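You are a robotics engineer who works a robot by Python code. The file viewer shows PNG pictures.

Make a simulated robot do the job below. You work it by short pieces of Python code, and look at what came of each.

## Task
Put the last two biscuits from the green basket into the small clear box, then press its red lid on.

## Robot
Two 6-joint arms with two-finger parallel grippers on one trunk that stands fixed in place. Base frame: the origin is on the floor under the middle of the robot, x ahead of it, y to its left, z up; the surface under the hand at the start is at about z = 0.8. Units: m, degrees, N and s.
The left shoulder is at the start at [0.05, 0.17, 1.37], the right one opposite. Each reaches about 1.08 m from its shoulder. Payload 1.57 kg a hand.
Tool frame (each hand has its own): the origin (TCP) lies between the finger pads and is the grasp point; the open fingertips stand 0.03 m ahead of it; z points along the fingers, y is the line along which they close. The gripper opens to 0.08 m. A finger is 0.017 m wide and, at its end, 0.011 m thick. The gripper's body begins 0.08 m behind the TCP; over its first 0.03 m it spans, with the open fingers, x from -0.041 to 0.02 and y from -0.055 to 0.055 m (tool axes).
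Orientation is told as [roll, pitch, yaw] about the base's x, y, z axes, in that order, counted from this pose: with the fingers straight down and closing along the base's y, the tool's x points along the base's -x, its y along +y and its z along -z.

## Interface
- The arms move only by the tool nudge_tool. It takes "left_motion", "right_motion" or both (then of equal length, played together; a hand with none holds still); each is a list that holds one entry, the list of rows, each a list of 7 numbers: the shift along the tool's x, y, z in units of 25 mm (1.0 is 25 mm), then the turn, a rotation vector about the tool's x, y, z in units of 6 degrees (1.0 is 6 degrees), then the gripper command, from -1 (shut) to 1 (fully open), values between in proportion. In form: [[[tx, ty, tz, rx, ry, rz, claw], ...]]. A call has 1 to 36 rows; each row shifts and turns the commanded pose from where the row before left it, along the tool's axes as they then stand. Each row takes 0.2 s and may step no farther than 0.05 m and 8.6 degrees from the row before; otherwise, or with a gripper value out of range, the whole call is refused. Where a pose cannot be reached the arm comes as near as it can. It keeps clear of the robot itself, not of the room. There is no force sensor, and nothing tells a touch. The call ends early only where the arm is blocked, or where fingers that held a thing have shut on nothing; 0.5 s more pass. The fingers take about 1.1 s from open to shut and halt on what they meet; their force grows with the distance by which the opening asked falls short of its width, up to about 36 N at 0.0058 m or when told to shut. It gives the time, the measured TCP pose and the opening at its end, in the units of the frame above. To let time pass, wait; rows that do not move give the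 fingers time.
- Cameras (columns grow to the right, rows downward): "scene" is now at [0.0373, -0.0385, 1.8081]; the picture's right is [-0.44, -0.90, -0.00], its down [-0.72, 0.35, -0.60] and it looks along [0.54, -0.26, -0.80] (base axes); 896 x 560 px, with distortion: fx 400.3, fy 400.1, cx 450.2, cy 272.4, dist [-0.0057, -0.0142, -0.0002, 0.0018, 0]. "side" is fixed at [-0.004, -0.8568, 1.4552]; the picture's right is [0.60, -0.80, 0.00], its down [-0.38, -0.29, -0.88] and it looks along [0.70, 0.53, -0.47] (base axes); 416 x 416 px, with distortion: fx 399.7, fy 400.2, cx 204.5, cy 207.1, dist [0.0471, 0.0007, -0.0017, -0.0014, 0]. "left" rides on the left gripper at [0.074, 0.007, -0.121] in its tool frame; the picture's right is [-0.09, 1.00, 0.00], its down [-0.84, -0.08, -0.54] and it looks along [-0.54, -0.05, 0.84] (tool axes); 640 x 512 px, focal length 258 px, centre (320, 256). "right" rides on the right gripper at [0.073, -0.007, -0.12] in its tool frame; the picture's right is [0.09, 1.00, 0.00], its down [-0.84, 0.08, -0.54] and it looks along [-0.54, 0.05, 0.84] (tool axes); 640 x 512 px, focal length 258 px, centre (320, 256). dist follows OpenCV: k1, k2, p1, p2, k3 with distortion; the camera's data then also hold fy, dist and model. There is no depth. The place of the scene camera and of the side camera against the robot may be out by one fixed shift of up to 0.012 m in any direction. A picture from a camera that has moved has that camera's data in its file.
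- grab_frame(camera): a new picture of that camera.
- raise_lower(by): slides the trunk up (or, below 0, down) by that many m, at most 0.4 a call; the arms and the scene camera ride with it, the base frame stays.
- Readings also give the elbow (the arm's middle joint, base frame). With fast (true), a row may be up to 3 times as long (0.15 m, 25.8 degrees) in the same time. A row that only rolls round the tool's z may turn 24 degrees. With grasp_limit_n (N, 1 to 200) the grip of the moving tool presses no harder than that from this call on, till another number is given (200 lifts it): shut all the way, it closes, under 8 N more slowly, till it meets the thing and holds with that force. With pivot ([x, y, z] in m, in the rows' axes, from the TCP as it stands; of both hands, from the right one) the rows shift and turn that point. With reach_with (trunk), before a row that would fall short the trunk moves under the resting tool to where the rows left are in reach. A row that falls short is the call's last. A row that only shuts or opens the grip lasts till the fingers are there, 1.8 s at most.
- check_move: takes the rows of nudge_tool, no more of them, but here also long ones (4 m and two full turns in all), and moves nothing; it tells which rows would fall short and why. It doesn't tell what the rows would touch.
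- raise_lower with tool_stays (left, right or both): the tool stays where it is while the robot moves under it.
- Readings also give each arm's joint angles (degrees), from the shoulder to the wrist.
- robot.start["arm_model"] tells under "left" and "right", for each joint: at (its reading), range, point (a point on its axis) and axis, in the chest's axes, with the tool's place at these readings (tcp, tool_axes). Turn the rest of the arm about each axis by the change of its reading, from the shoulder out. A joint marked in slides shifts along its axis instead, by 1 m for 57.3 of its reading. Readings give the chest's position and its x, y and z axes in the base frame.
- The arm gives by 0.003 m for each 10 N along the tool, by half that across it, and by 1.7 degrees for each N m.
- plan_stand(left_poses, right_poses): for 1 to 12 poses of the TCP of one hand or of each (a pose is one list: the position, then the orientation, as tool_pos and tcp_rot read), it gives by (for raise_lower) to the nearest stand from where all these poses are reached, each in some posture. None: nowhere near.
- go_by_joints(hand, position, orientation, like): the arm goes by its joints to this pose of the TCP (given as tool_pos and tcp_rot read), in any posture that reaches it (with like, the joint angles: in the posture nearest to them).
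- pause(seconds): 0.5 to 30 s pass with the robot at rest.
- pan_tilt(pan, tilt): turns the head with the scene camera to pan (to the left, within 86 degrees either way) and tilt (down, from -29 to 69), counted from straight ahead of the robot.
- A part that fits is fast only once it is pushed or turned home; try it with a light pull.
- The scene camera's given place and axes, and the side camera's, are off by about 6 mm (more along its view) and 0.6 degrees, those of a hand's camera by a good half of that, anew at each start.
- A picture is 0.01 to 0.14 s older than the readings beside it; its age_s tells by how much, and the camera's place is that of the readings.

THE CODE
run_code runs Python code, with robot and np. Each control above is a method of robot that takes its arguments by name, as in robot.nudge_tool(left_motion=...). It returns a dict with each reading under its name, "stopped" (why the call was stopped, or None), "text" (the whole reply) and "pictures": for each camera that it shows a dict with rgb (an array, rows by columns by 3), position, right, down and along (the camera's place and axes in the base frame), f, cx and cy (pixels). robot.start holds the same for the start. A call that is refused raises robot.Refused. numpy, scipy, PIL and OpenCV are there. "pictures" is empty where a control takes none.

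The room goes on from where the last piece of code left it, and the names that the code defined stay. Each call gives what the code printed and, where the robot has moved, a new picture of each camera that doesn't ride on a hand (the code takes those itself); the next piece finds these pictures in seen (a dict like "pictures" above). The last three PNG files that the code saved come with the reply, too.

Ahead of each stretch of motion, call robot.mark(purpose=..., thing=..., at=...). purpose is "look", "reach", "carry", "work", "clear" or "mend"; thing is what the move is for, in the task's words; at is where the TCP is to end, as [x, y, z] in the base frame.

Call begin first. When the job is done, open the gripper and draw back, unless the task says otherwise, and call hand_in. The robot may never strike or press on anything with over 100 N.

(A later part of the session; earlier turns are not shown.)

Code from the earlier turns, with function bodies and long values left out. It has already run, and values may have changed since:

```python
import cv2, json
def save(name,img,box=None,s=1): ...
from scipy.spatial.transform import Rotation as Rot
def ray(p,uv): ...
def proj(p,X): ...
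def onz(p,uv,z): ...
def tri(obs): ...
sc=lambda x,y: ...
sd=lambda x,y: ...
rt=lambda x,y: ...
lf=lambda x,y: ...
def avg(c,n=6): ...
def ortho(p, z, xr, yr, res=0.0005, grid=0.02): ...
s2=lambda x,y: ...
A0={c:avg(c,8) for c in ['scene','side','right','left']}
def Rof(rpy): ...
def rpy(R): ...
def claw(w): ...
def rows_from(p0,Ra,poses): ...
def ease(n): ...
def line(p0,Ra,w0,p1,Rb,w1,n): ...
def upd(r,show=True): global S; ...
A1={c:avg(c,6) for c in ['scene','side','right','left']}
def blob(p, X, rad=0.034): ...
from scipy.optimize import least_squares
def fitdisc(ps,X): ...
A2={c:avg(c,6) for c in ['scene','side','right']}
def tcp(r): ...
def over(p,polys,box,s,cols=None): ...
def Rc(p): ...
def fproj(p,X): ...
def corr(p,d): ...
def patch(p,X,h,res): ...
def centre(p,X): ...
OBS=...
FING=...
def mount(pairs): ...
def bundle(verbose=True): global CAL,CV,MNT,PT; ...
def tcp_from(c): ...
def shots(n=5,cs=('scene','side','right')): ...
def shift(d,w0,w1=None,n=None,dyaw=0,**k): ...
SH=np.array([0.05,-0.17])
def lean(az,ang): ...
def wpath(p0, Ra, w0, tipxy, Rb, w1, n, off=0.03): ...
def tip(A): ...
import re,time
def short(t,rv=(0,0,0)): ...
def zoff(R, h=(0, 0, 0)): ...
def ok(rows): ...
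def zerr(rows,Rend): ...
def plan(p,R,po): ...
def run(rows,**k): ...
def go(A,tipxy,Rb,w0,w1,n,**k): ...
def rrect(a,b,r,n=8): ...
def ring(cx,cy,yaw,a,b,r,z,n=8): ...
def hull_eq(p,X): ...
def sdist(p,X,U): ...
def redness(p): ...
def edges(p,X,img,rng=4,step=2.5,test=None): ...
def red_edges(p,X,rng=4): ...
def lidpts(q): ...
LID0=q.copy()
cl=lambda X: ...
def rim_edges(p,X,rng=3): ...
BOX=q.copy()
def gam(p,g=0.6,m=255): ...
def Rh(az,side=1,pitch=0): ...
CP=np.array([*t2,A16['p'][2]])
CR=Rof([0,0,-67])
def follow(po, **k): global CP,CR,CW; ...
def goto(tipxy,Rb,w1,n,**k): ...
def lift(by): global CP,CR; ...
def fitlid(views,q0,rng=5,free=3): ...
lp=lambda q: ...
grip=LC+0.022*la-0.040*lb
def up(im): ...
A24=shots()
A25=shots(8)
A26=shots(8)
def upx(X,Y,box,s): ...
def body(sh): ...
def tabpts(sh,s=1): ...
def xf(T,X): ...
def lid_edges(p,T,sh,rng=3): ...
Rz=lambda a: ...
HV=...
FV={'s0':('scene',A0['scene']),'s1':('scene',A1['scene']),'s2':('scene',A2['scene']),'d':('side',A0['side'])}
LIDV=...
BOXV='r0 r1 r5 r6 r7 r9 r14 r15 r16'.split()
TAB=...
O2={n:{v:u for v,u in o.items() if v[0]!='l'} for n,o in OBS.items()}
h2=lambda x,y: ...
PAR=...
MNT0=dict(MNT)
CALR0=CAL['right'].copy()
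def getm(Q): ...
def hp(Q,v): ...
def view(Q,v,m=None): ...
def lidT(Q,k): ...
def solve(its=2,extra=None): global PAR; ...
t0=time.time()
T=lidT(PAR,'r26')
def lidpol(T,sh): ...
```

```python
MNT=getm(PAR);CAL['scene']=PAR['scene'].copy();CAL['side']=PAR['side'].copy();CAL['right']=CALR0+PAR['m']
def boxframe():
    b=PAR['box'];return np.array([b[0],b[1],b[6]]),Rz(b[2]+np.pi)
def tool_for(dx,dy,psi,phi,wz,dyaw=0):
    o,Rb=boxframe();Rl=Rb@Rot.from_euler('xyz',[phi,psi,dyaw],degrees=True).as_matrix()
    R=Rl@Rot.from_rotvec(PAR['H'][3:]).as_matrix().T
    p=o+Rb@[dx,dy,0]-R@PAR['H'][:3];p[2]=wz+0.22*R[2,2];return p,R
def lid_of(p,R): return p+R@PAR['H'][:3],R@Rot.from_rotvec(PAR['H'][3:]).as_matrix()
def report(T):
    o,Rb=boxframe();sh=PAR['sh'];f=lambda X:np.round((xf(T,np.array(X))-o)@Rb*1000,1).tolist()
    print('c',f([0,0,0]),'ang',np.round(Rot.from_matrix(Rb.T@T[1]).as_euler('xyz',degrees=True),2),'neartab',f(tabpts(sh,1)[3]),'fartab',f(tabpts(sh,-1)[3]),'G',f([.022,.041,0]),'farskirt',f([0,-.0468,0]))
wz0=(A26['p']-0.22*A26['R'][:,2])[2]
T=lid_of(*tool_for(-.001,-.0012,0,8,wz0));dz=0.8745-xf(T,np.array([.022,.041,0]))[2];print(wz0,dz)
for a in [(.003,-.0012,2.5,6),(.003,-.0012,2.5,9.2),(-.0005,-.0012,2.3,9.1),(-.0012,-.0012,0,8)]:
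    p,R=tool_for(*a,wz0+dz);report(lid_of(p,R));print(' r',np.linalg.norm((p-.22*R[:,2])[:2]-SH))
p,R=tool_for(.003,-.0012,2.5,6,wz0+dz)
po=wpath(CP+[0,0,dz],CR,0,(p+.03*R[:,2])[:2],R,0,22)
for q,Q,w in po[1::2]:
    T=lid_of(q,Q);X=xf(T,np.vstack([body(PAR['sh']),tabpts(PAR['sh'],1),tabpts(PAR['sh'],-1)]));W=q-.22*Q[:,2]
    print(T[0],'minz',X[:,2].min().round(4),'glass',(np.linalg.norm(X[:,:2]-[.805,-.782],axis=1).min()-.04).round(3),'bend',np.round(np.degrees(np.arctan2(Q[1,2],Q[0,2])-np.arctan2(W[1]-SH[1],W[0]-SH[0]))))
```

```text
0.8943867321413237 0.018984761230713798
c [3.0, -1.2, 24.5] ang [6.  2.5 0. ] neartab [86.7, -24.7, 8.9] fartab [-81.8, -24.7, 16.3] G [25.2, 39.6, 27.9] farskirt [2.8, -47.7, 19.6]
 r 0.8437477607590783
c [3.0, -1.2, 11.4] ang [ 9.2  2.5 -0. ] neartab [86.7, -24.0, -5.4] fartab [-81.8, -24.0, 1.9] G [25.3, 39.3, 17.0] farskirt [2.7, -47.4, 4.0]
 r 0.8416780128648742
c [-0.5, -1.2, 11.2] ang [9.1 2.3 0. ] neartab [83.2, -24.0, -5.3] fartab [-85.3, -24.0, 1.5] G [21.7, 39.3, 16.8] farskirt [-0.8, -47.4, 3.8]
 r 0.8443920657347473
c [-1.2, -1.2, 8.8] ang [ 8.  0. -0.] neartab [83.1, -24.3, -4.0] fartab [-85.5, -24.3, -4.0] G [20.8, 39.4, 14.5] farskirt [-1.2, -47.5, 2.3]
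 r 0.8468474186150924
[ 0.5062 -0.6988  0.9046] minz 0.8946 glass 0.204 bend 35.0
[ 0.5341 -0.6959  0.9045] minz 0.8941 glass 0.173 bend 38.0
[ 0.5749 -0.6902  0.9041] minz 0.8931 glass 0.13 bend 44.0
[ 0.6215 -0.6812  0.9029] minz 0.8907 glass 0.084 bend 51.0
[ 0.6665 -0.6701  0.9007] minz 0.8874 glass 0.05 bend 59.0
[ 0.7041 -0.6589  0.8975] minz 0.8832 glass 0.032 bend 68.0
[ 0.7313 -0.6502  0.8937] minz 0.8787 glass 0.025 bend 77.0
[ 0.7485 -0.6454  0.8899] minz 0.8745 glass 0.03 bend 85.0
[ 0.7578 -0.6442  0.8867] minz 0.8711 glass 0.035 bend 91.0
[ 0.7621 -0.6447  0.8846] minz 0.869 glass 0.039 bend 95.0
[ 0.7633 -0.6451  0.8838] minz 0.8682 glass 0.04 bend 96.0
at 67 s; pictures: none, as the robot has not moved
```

```python
def addview(A,n):
    HV[f'r{n}']=(A['p'],A['R'],A['right']);PAR[f'r{n}']=np.zeros(6);FV[f's{n}']=('scene',A['raw']['scene']);FV[f'd{n}']=('side',A['raw']['side'])
    for c in 'rsd': LIDV[f'{c}{n}']=f'r{n}'
def show(A,T=None,box=True):
    pol=(lidpol(T,PAR['sh']) if T is not None else [])+(lp(PAR['box']) if box else [])
    bx=(170,30,370,370)
    save('a.png',np.vstack([up(over(gam(A['right'],.7),[],(220,30,370,370),4)),up(over(gam(A['right'],.7),pol,(220,30,370,370),4))]))
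    u=fproj(A['scene'],boxframe()[0])[0].astype(int);b1=(u[0]-45,u[1]-40,u[0]+45,u[1]+45);b2=(285,240,375,325)
    save('b.png',np.vstack([np.hstack([over(gam(A['scene'],.7,200),pp,b1,7),over(gam(A['side'],.7,200),pp,b2,7)]) for pp in ([],pol)]))
lift(dz)
follow(wpath(CP,CR,0,(p+.03*R[:,2])[:2],R,0,22))
A27=shots(8);T=lid_of(A27['p'],A27['R']);report(T);show(A27,T)
```

```text
stop None t 67.7 R [0.429, -0.6682, 0.9135] [89.8, 0.3, -120.1] 0.0161 [64.1, 0.0, 0.8, 1.0, 89.8, -34.1, 0.4] chest [0.0003, -0.0007, 0.9132]
stop None t 72.5 R [0.7146, -0.6982, 0.8969] [86.0, -5.7, -46.7] 0.0161 [53.4, 0.0, 12.7, 12.8, 86.0, -96.1, -6.1] chest [0.0001, -0.0011, 0.9138]
tcp est [ 0.7147 -0.6979  0.8967] [ 85.99    -5.6727 -46.8023] cam-based [ 0.7149 -0.6977  0.8965] head z 1.3516
c [2.2, -2.9, 22.8] ang [5.82 2.14 0.1 ] neartab [86.1, -26.3, 7.8] fartab [-82.5, -26.6, 14.1] G [24.3, 37.9, 26.1] farskirt [2.1, -49.5, 18.1]
at 72 s; pictures: scene, side, a.png, b.png
```

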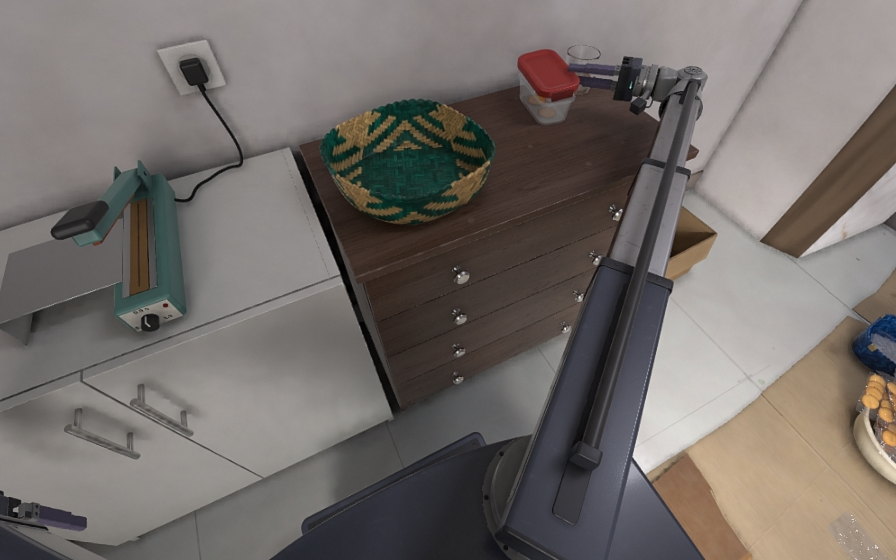

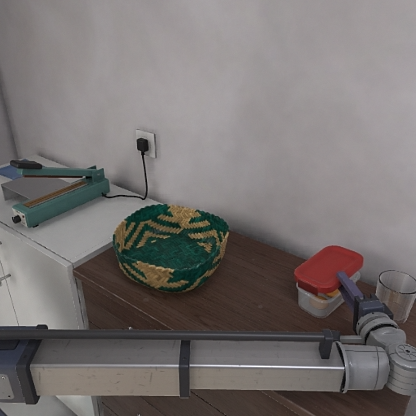

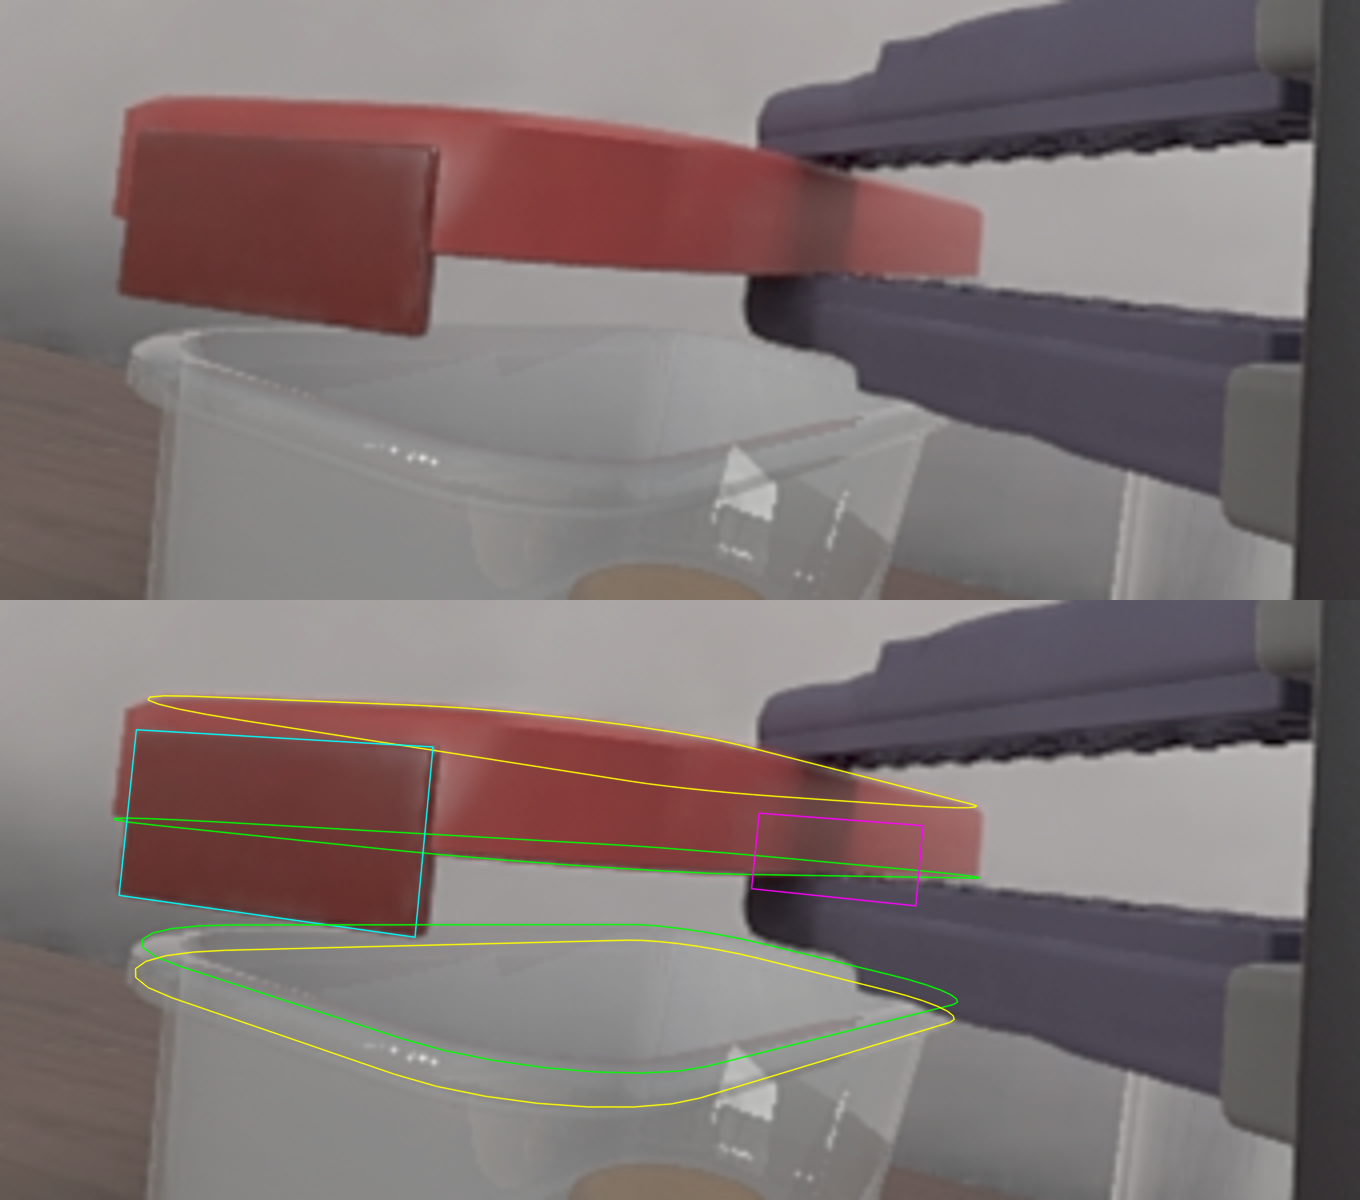

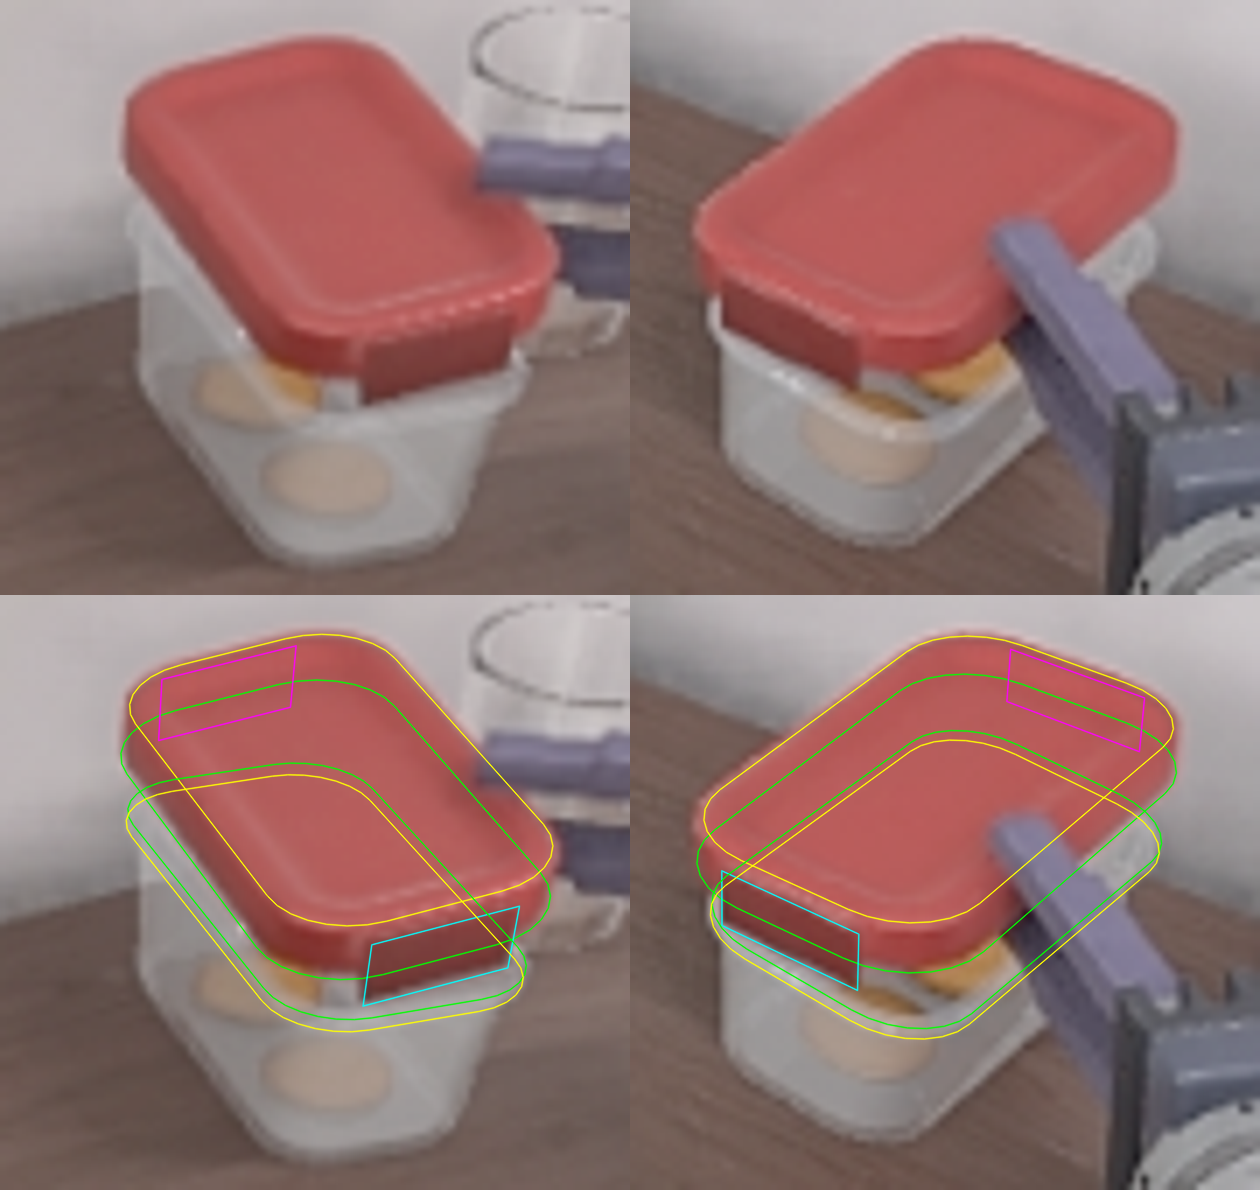

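```python
B=dict(A27['right']);B['rgb']=avg('right',24)['rgb']
def stretch(p,lo,hi):
    q=dict(p);q['rgb']=np.clip((p['rgb'].astype(float)-lo)/(hi-lo)*255,0,255).astype(np.uint8);return q
addview(A27,27)
MAN={'r27':[upx(*u,(220,30,370,370),4) for u in [(128,372),(200,328),(300,327),(480,326),(640,327),(947,418),(590,512)]]}
extra=lambda Q,V:[sdist(V[v],lidpts(Q['box']),np.array(U))/.6 for v,U in MAN.items()]
solve(2,extra);print(PAR['r27']);T=lidT(PAR,'r27');report(T)
V=view(PAR,'r27');V['rgb']=B['rgb']
save('a.png',up(over(stretch(V,50,160),[],(190,45,310,285),6)))
save('b.png',up(over(stretch(V,50,160),lp(PAR['box']),(190,45,310,285),6)))
```

```text
rms 1.8010867562774195
rms 1.6833037795898704
{'r0': 0.15, 'r1': 0.11, 'r2': 0.1, 'r13': 0.11, 'r14': 0.18, 'r16': 0.15, 'r17': 0.07, 'r18': 0.24, 's2': 0.16, 's4': 0.19, 's10': 0.22, 'd': 0.09, 'r20': 0.09, 'r21': 0.14, 'r22': 0.13, 'r23': 0.12, 'r24': 0.12, 's22': 0.19, 's23': 0.14, 'd22': 0.12, 'r26': 0.08, 's26': 0.11, 'd26': 0.14, 'r27': 0.14, 's27': 0.2, 'd27': 0.21}
m [-0.0002  0.0002 -0.0017 -0.0004  0.0013  0.0016]
scene [ 0.0021  0.003   0.0045  0.0032 -0.0028  0.0009]
side [ 0.0077  0.006   0.0026 -0.0016 -0.0007 -0.0056]
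sh [ 0.0843  0.0487  0.0298  0.0169  0.0022  0.0846  0.0842  0.0246  0.012
 -0.0094]
L0 [ 0.5499 -0.5703  1.573 ]
L1 [ 0.4971 -0.7001  1.6922]
box [ 0.7659 -0.6467 -0.17    0.0811  0.0451  0.0258  0.8602  0.8558]
zt [0.801]
H [ 0.0071 -0.0081  0.0743 -1.5243  0.506   0.5129]
[ 0.0002 -0.0005  0.0006  0.      0.     -0.0002]
c [1.7, -2.5, 23.2] ang [5.79 2.12 0.06] neartab [85.4, -26.0, 8.2] fartab [-82.9, -26.2, 14.5] G [23.8, 38.3, 26.5] farskirt [1.6, -49.1, 18.5]
at 72 s; pictures: a.png, b.png
```

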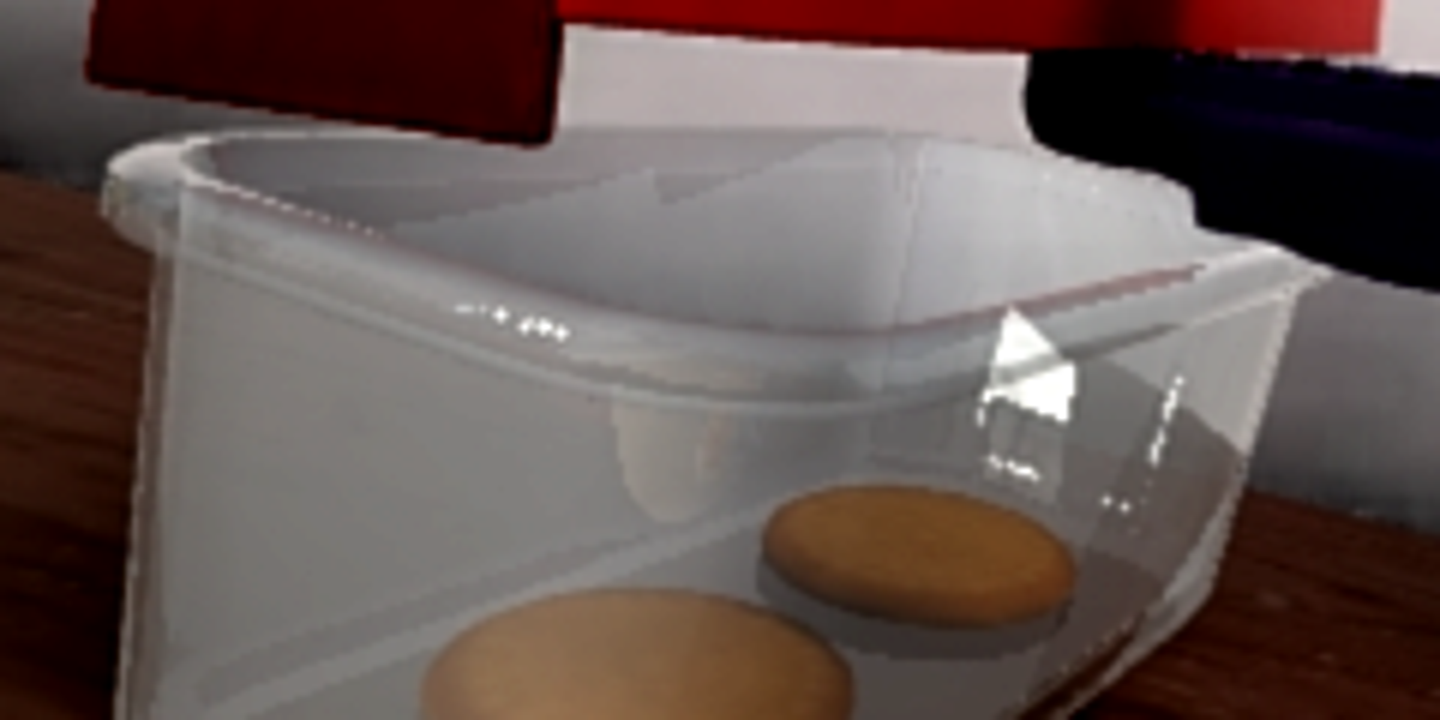

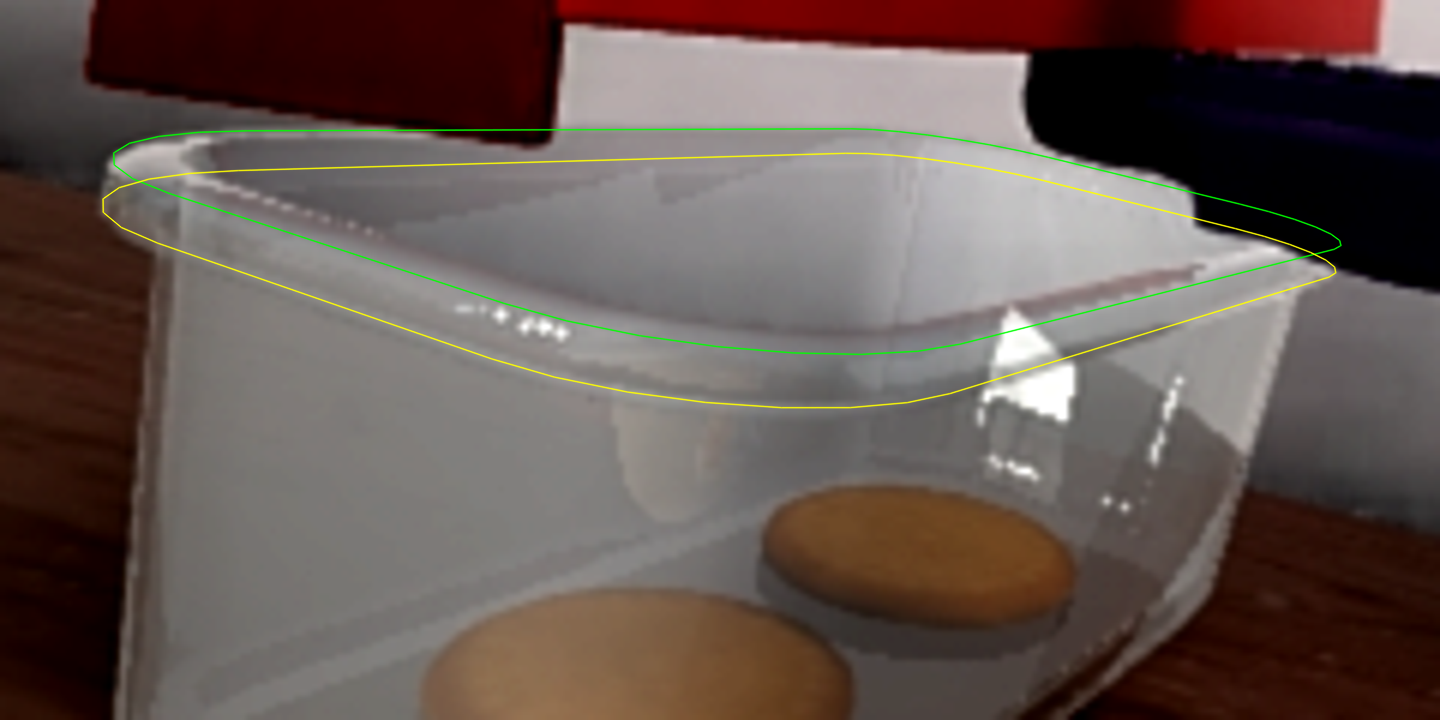

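```python
MNT=getm(PAR);CAL['scene']=PAR['scene'].copy();CAL['side']=PAR['side'].copy();CAL['right']=CALR0+PAR['m']
report(lid_of(CP,CR))
wz=(CP-0.22*CR[:,2])[2]
keys=[(.0032,-.0008,2.5,6.6),(.0034,-.0003,2.5,7.5),(.0034,-.0002,2.5,8.3),(.0028,-.0002,2.5,8.8),(.0014,-.0002,2.4,8.85),(.0004,-.0002,2.0,8.65),(.0002,-.0002,1.3,8.3),(.0001,-.0002,0.6,8.0),(0,-.0002,0,7.7)]
follow([(*tool_for(*a,wz),0) for a in keys])
A28=shots(8);T=lid_of(A28['p'],A28['R']);report(T);show(A28,T)
```

```text
c [2.8, -1.3, 23.6] ang [ 5.97  2.48 -0.02] neartab [86.4, -24.8, 8.0] fartab [-81.9, -24.7, 15.3] G [25.0, 39.5, 26.9] farskirt [2.5, -47.8, 18.7]
stop None t 75.0 R [0.7173, -0.6996, 0.8853] [83.0, -5.0, -46.4] 0.0161 [53.2, 0.0, 12.7, 12.8, 83.0, -96.1, -5.8] chest [0.0001, -0.0011, 0.9138]
tcp est [ 0.7177 -0.6992  0.8859] [ 82.9996  -4.9913 -46.4471] cam-based [ 0.7182 -0.6988  0.8865] head z 1.3516
c [-0.5, -1.8, 8.1] ang [ 7.75 -0.22  0.18] neartab [83.9, -24.6, -4.3] fartab [-84.6, -25.2, -4.9] G [21.4, 38.9, 13.7] farskirt [-0.3, -48.1, 1.7]
at 75 s; pictures: scene, side, a.png, b.png
```

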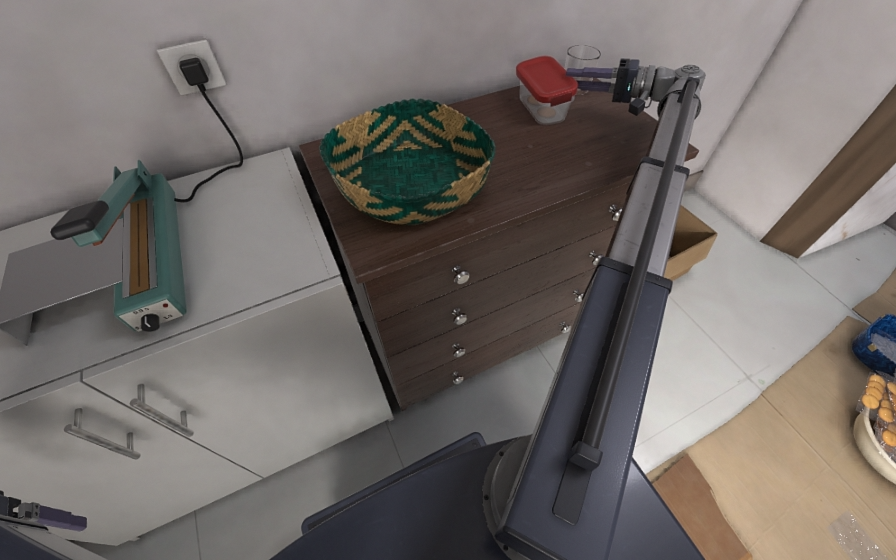

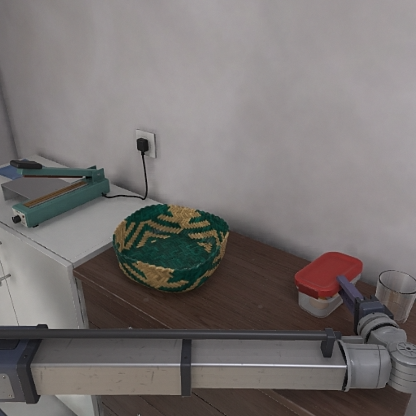

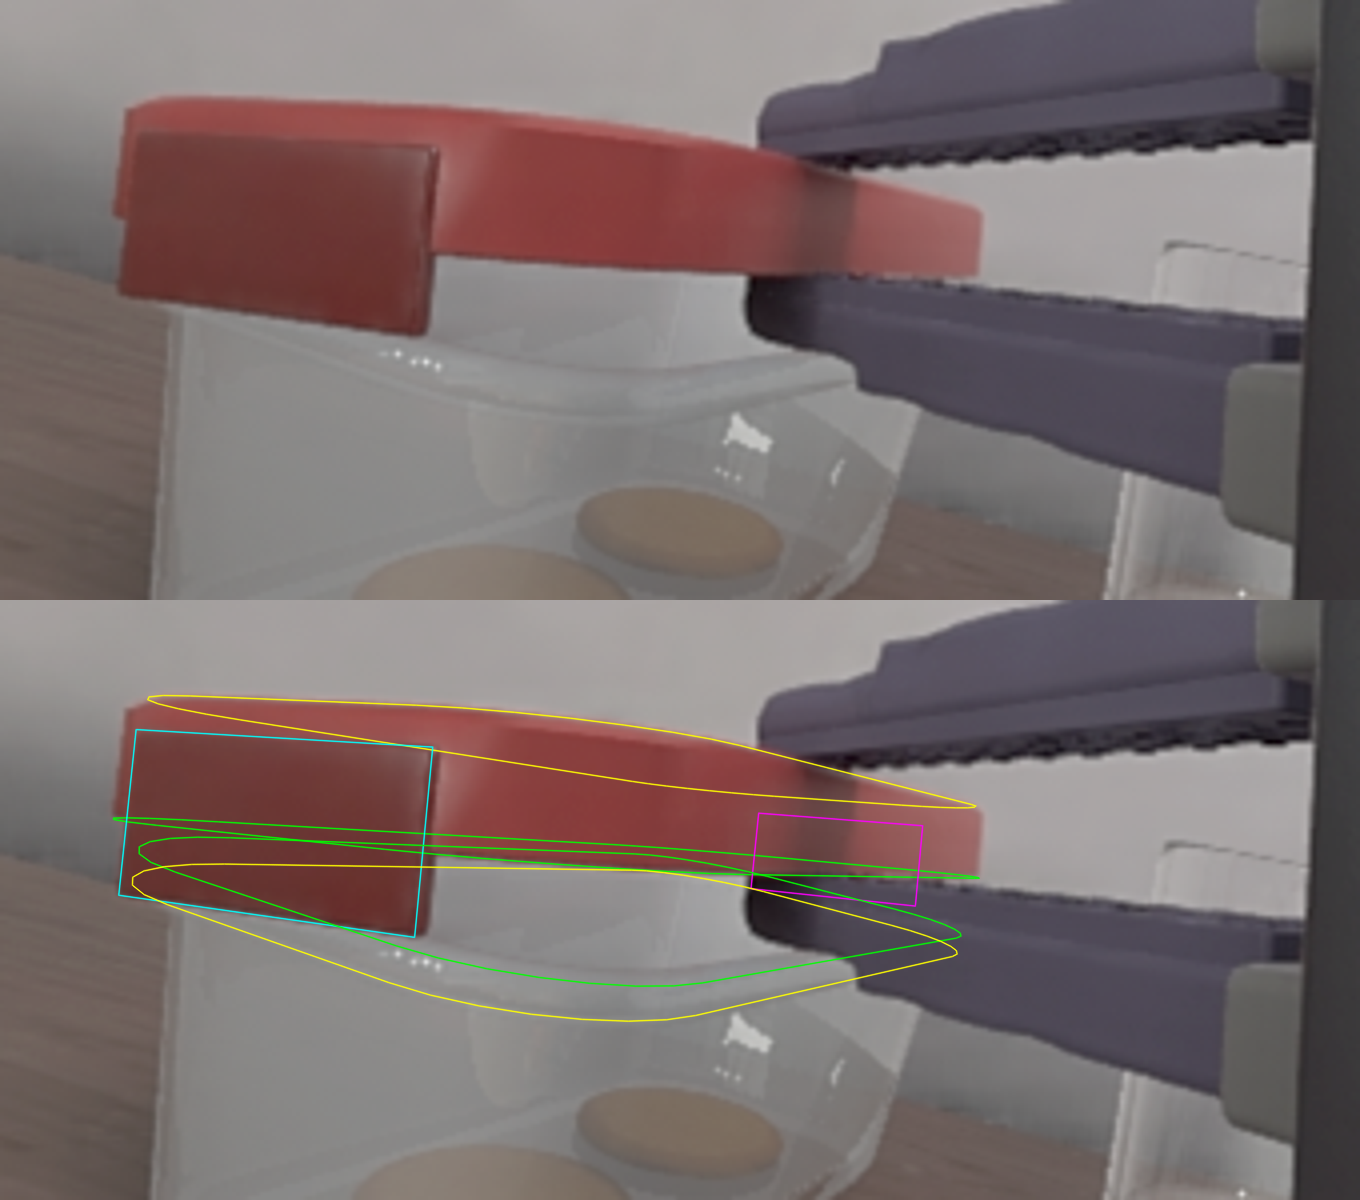

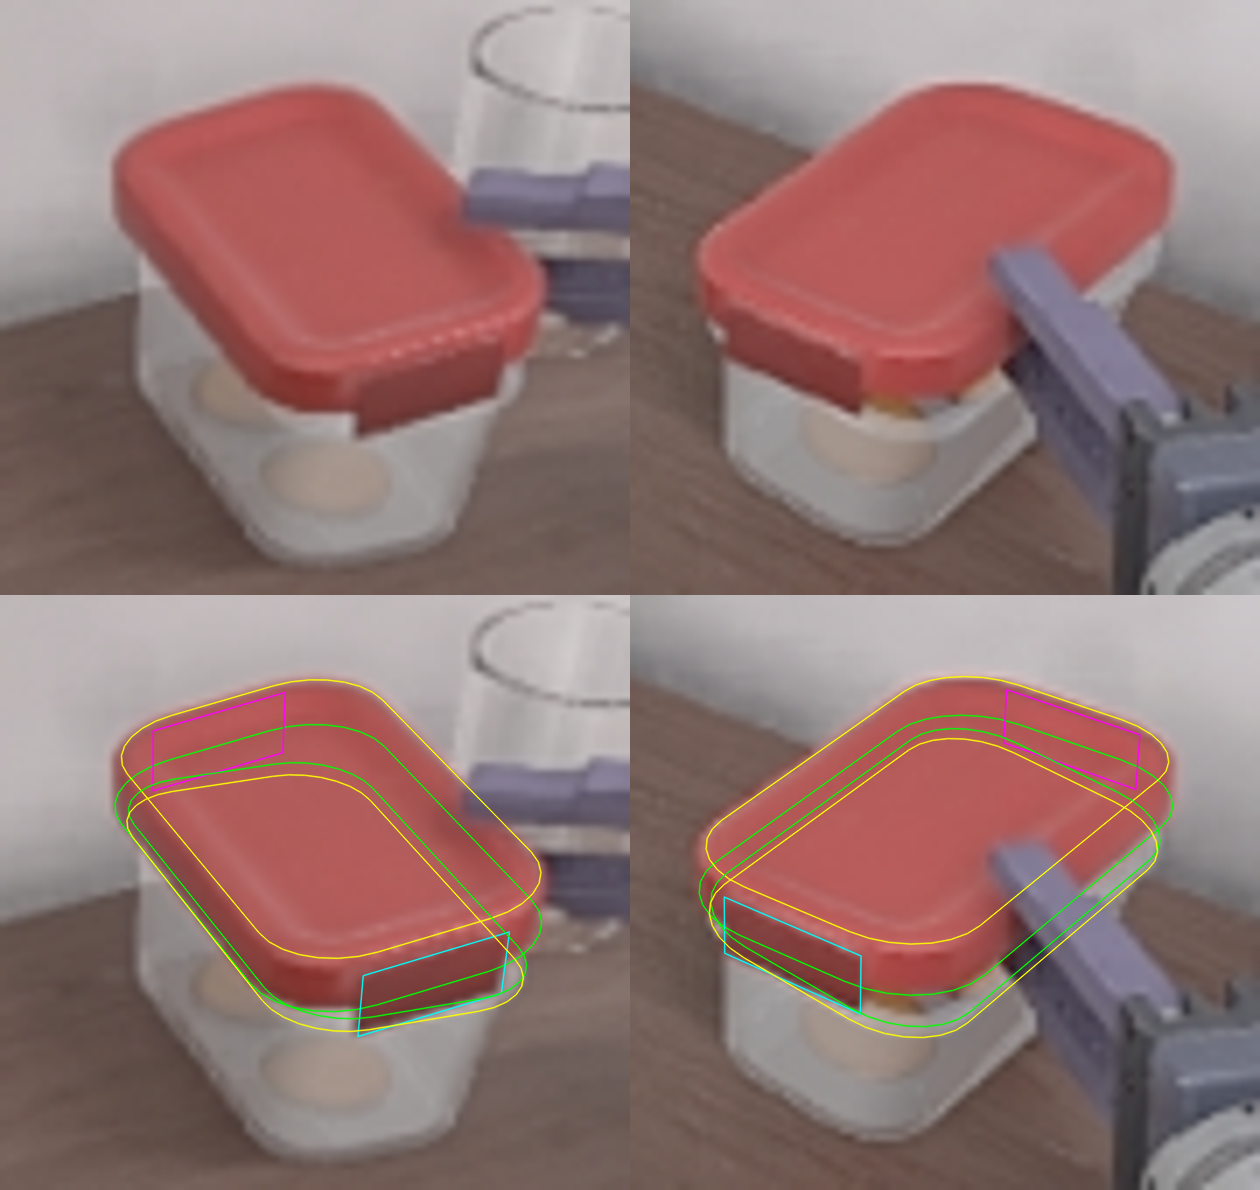

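```python
robot.mark(purpose='clear',thing='red lid',at=[0.700,-0.722,0.885])
upd(robot.nudge_tool(right_motion=[[[0,0,0,0,0,0,claw(0.021)]]]));CW=0.021
A29=shots(8)
def fit6(A,T0,cs=('right','scene','side'),rng=7):
    T=T0
    for it in range(5):
        E=[lid_edges(A[c],T,PAR['sh'],(rng if c=='right' else 5) if it<2 else 3) for c in cs];bd=body(PAR['sh'])
        mk=lambda x:(T[0]+x[:3],Rot.from_rotvec(x[3:6]).as_matrix()@T[1])
        f=lambda x:np.concatenate([sdist(A[c],xf(mk(x),bd)+(x[6:] if c=='right' else 0),U)/.3/np.sqrt(max(len(U)/30,1)) for c,U in zip(cs,E) if len(U)]+[x[6:]/.0006])
        s=least_squares(f,np.zeros(9),loss='soft_l1',f_scale=.7,x_scale=.001);T=mk(s.x)
    print([len(U) for U in E],np.std(s.fun).round(2),s.x[6:]);report(T);return T
fit6(A28,T)
T29=fit6(A29,T);show(A29,T29)
```

```text
stop None t 75.9 R [0.7169, -0.6992, 0.8857] [83.1, -5.0, -46.4] 0.0209 [53.2, 0.0, 12.7, 12.8, 83.1, -96.1, -5.8] chest [0.0001, -0.0011, 0.9138]
tcp est [ 0.7174 -0.6988  0.8863] [ 83.1064  -4.9814 -46.4555] cam-based [ 0.7178 -0.6984  0.8869] head z 1.3516
[112, 42, 35] 0.9 [-0.0006 -0.0001 -0.0002]
c [-0.8, -1.8, 8.1] ang [ 7.78 -0.4   0.53] neartab [83.8, -24.1, -3.9] fartab [-84.7, -25.7, -5.1] G [20.8, 39.0, 13.8] farskirt [-0.3, -48.2, 1.8]
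[123, 45, 34] 0.92 [-0.0002  0.0002  0.0003]
c [-0.2, -0.8, 0.9] ang [14.27 -0.14  0.5 ] neartab [84.2, -21.6, -14.0] fartab [-84.2, -23.1, -14.5] G [21.4, 39.1, 11.1] farskirt [0.2, -46.2, -10.6]
at 76 s; pictures: scene, side, a.png, b.png
```

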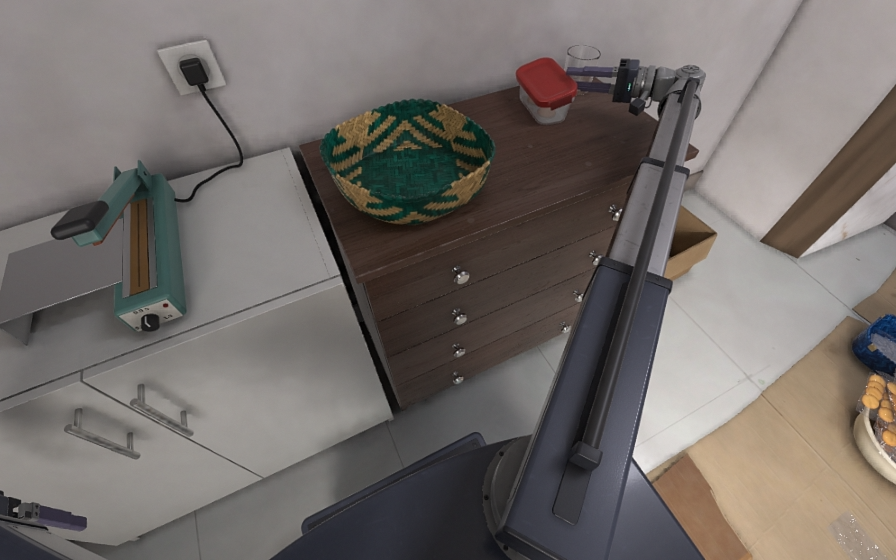

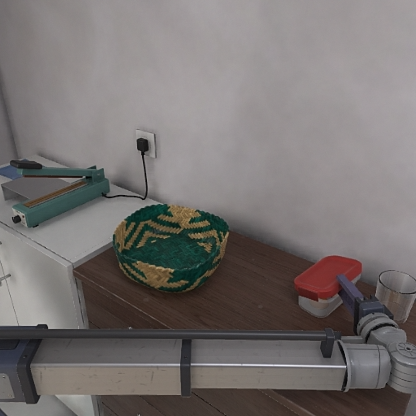

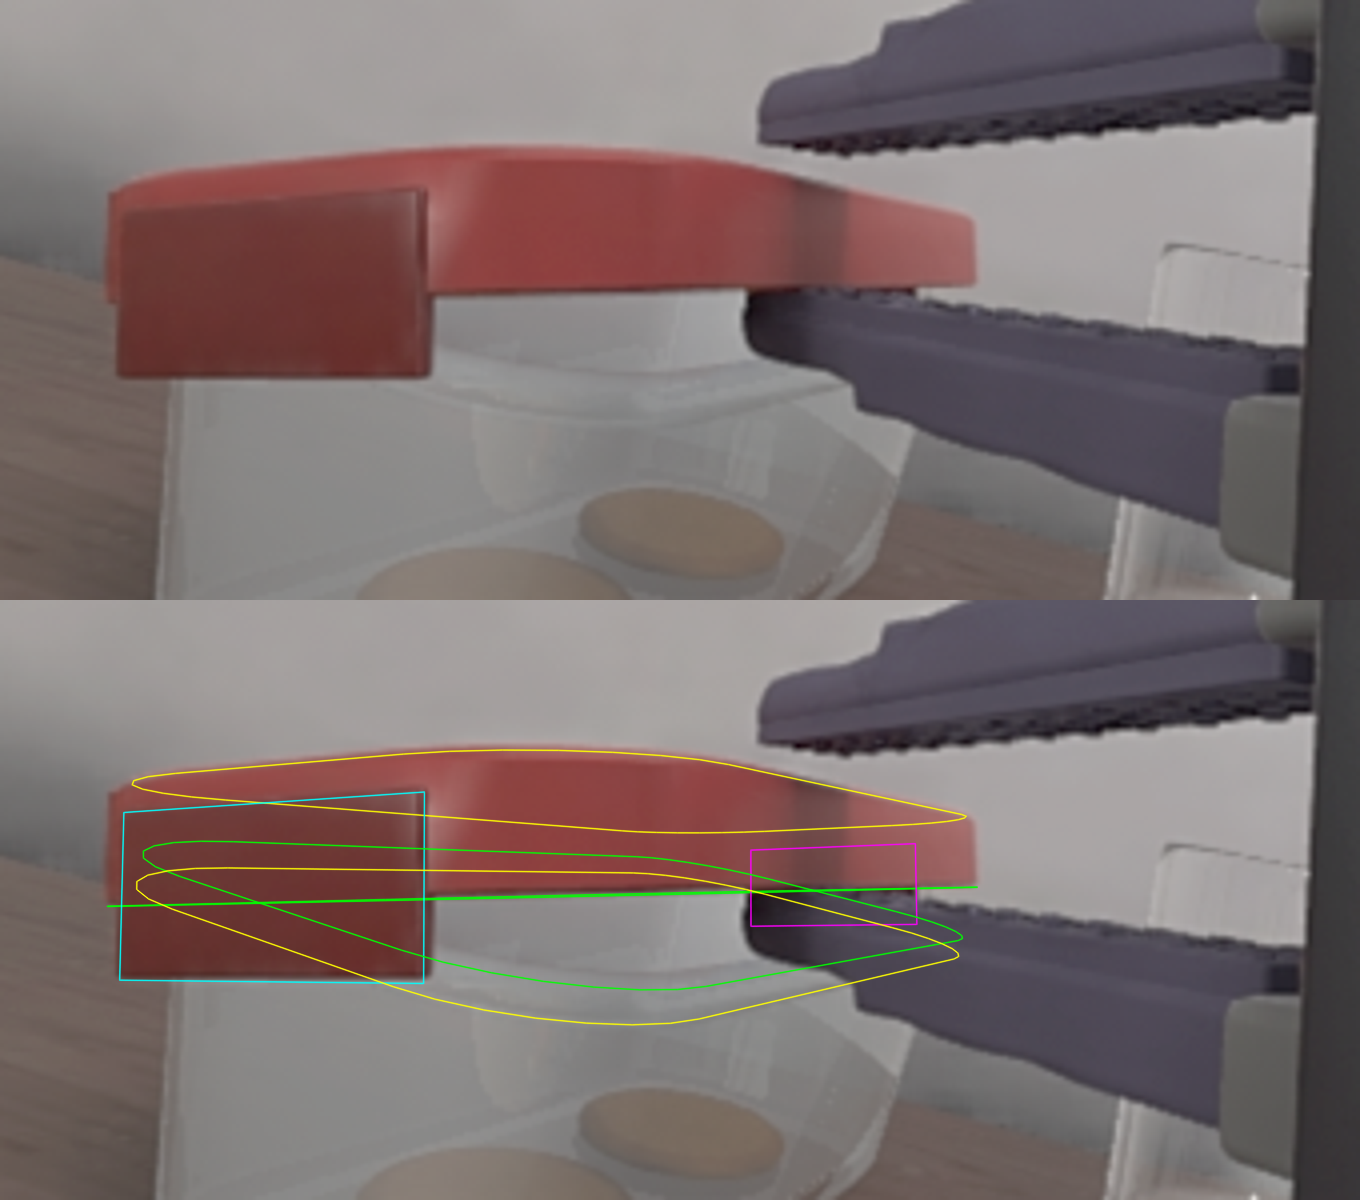

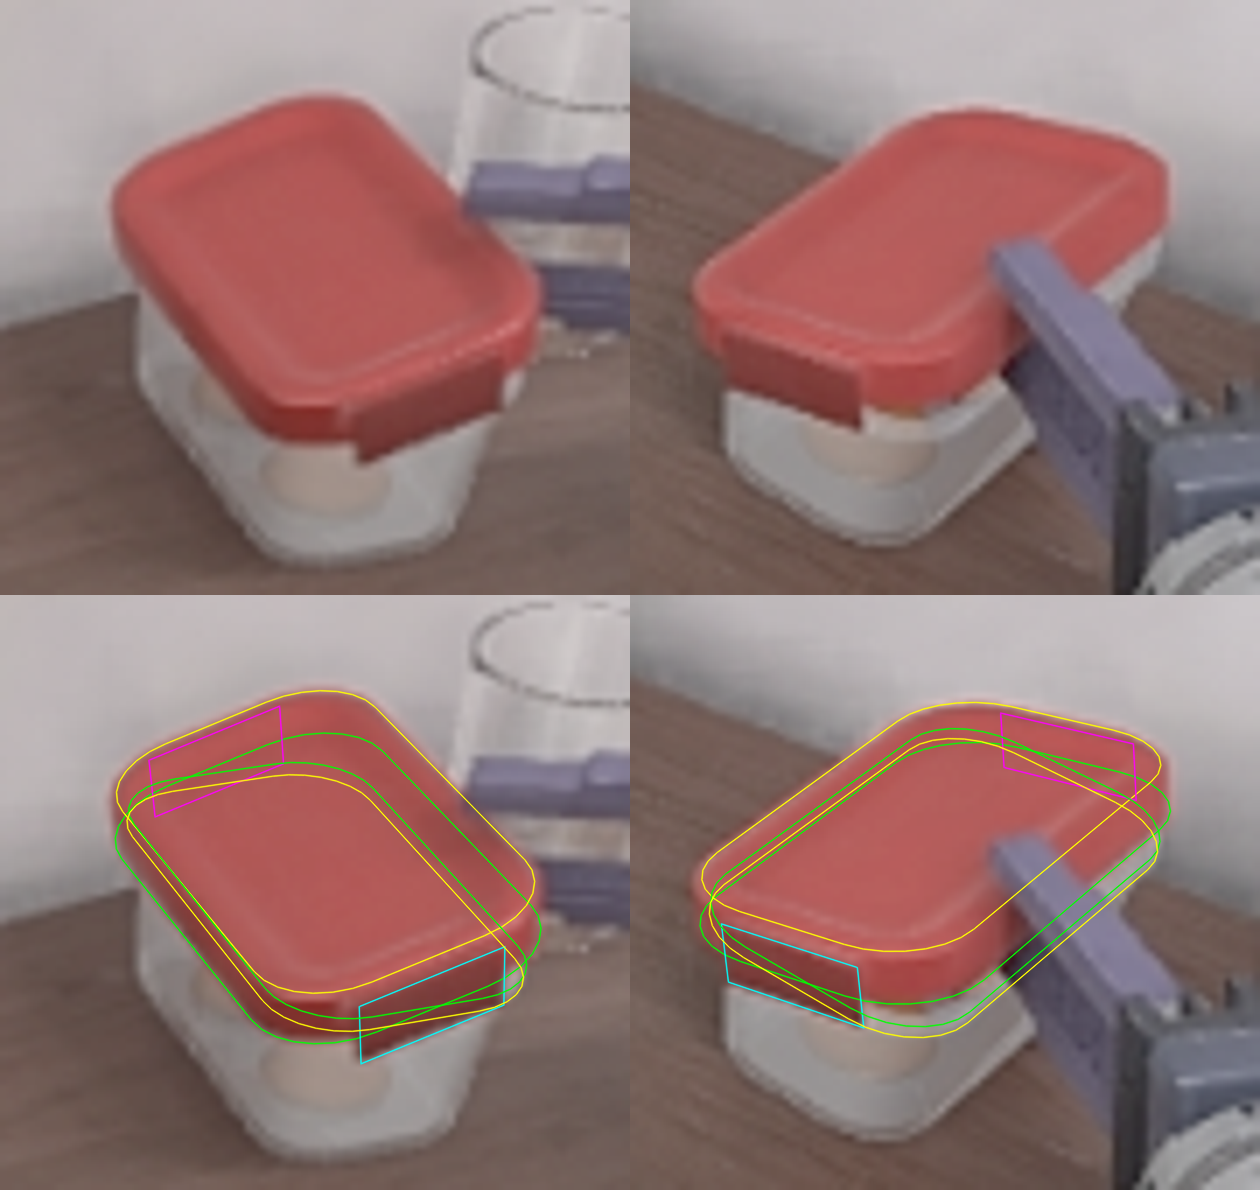

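```python
o,Rb=boxframe()
Rn=Rot.from_rotvec(-np.radians(0.35)*Rb[:,0]).as_matrix()@CR
tp=(CP+0.03*CR[:,2])[:2]+0.023*Rb[:2,1]
po=wpath(CP,CR,CW,tp,Rn,CW,7);print([round((q+.03*Q[:,2])[2],4) for q,Q,w in po])
follow(po)
A30=shots(8)
T30=fit6(A30,(o+[0,0,-0.010],Rb),rng=9);show(A30,T30)
```

```text
[np.float64(0.8831), np.float64(0.8833), np.float64(0.8835), np.float64(0.8838), np.float64(0.884), np.float64(0.8842), np.float64(0.8842)]
stop None t 77.6 R [0.7126, -0.7225, 0.8872] [83.2, -5.1, -46.4] 0.0209 [54.3, 0.0, 13.2, 13.3, 83.3, -97.2, -5.9] chest [0.0001, -0.0011, 0.9138]
tcp est [ 0.7132 -0.7212  0.887 ] [ 83.2146  -5.0322 -46.4009] cam-based [ 0.7138 -0.72    0.8868] head z 1.3516
[111, 49, 37] 0.86 [-0.0007 -0.0003 -0.0005]
c [5.6, 9.9, 1.0] ang [14.09 -0.62  7.49] neartab [92.1, -0.5, -13.2] fartab [-75.0, -22.5, -15.0] G [22.1, 52.2, 11.2] farskirt [11.6, -35.1, -10.4]
at 78 s; pictures: scene, side, a.png, b.png
```

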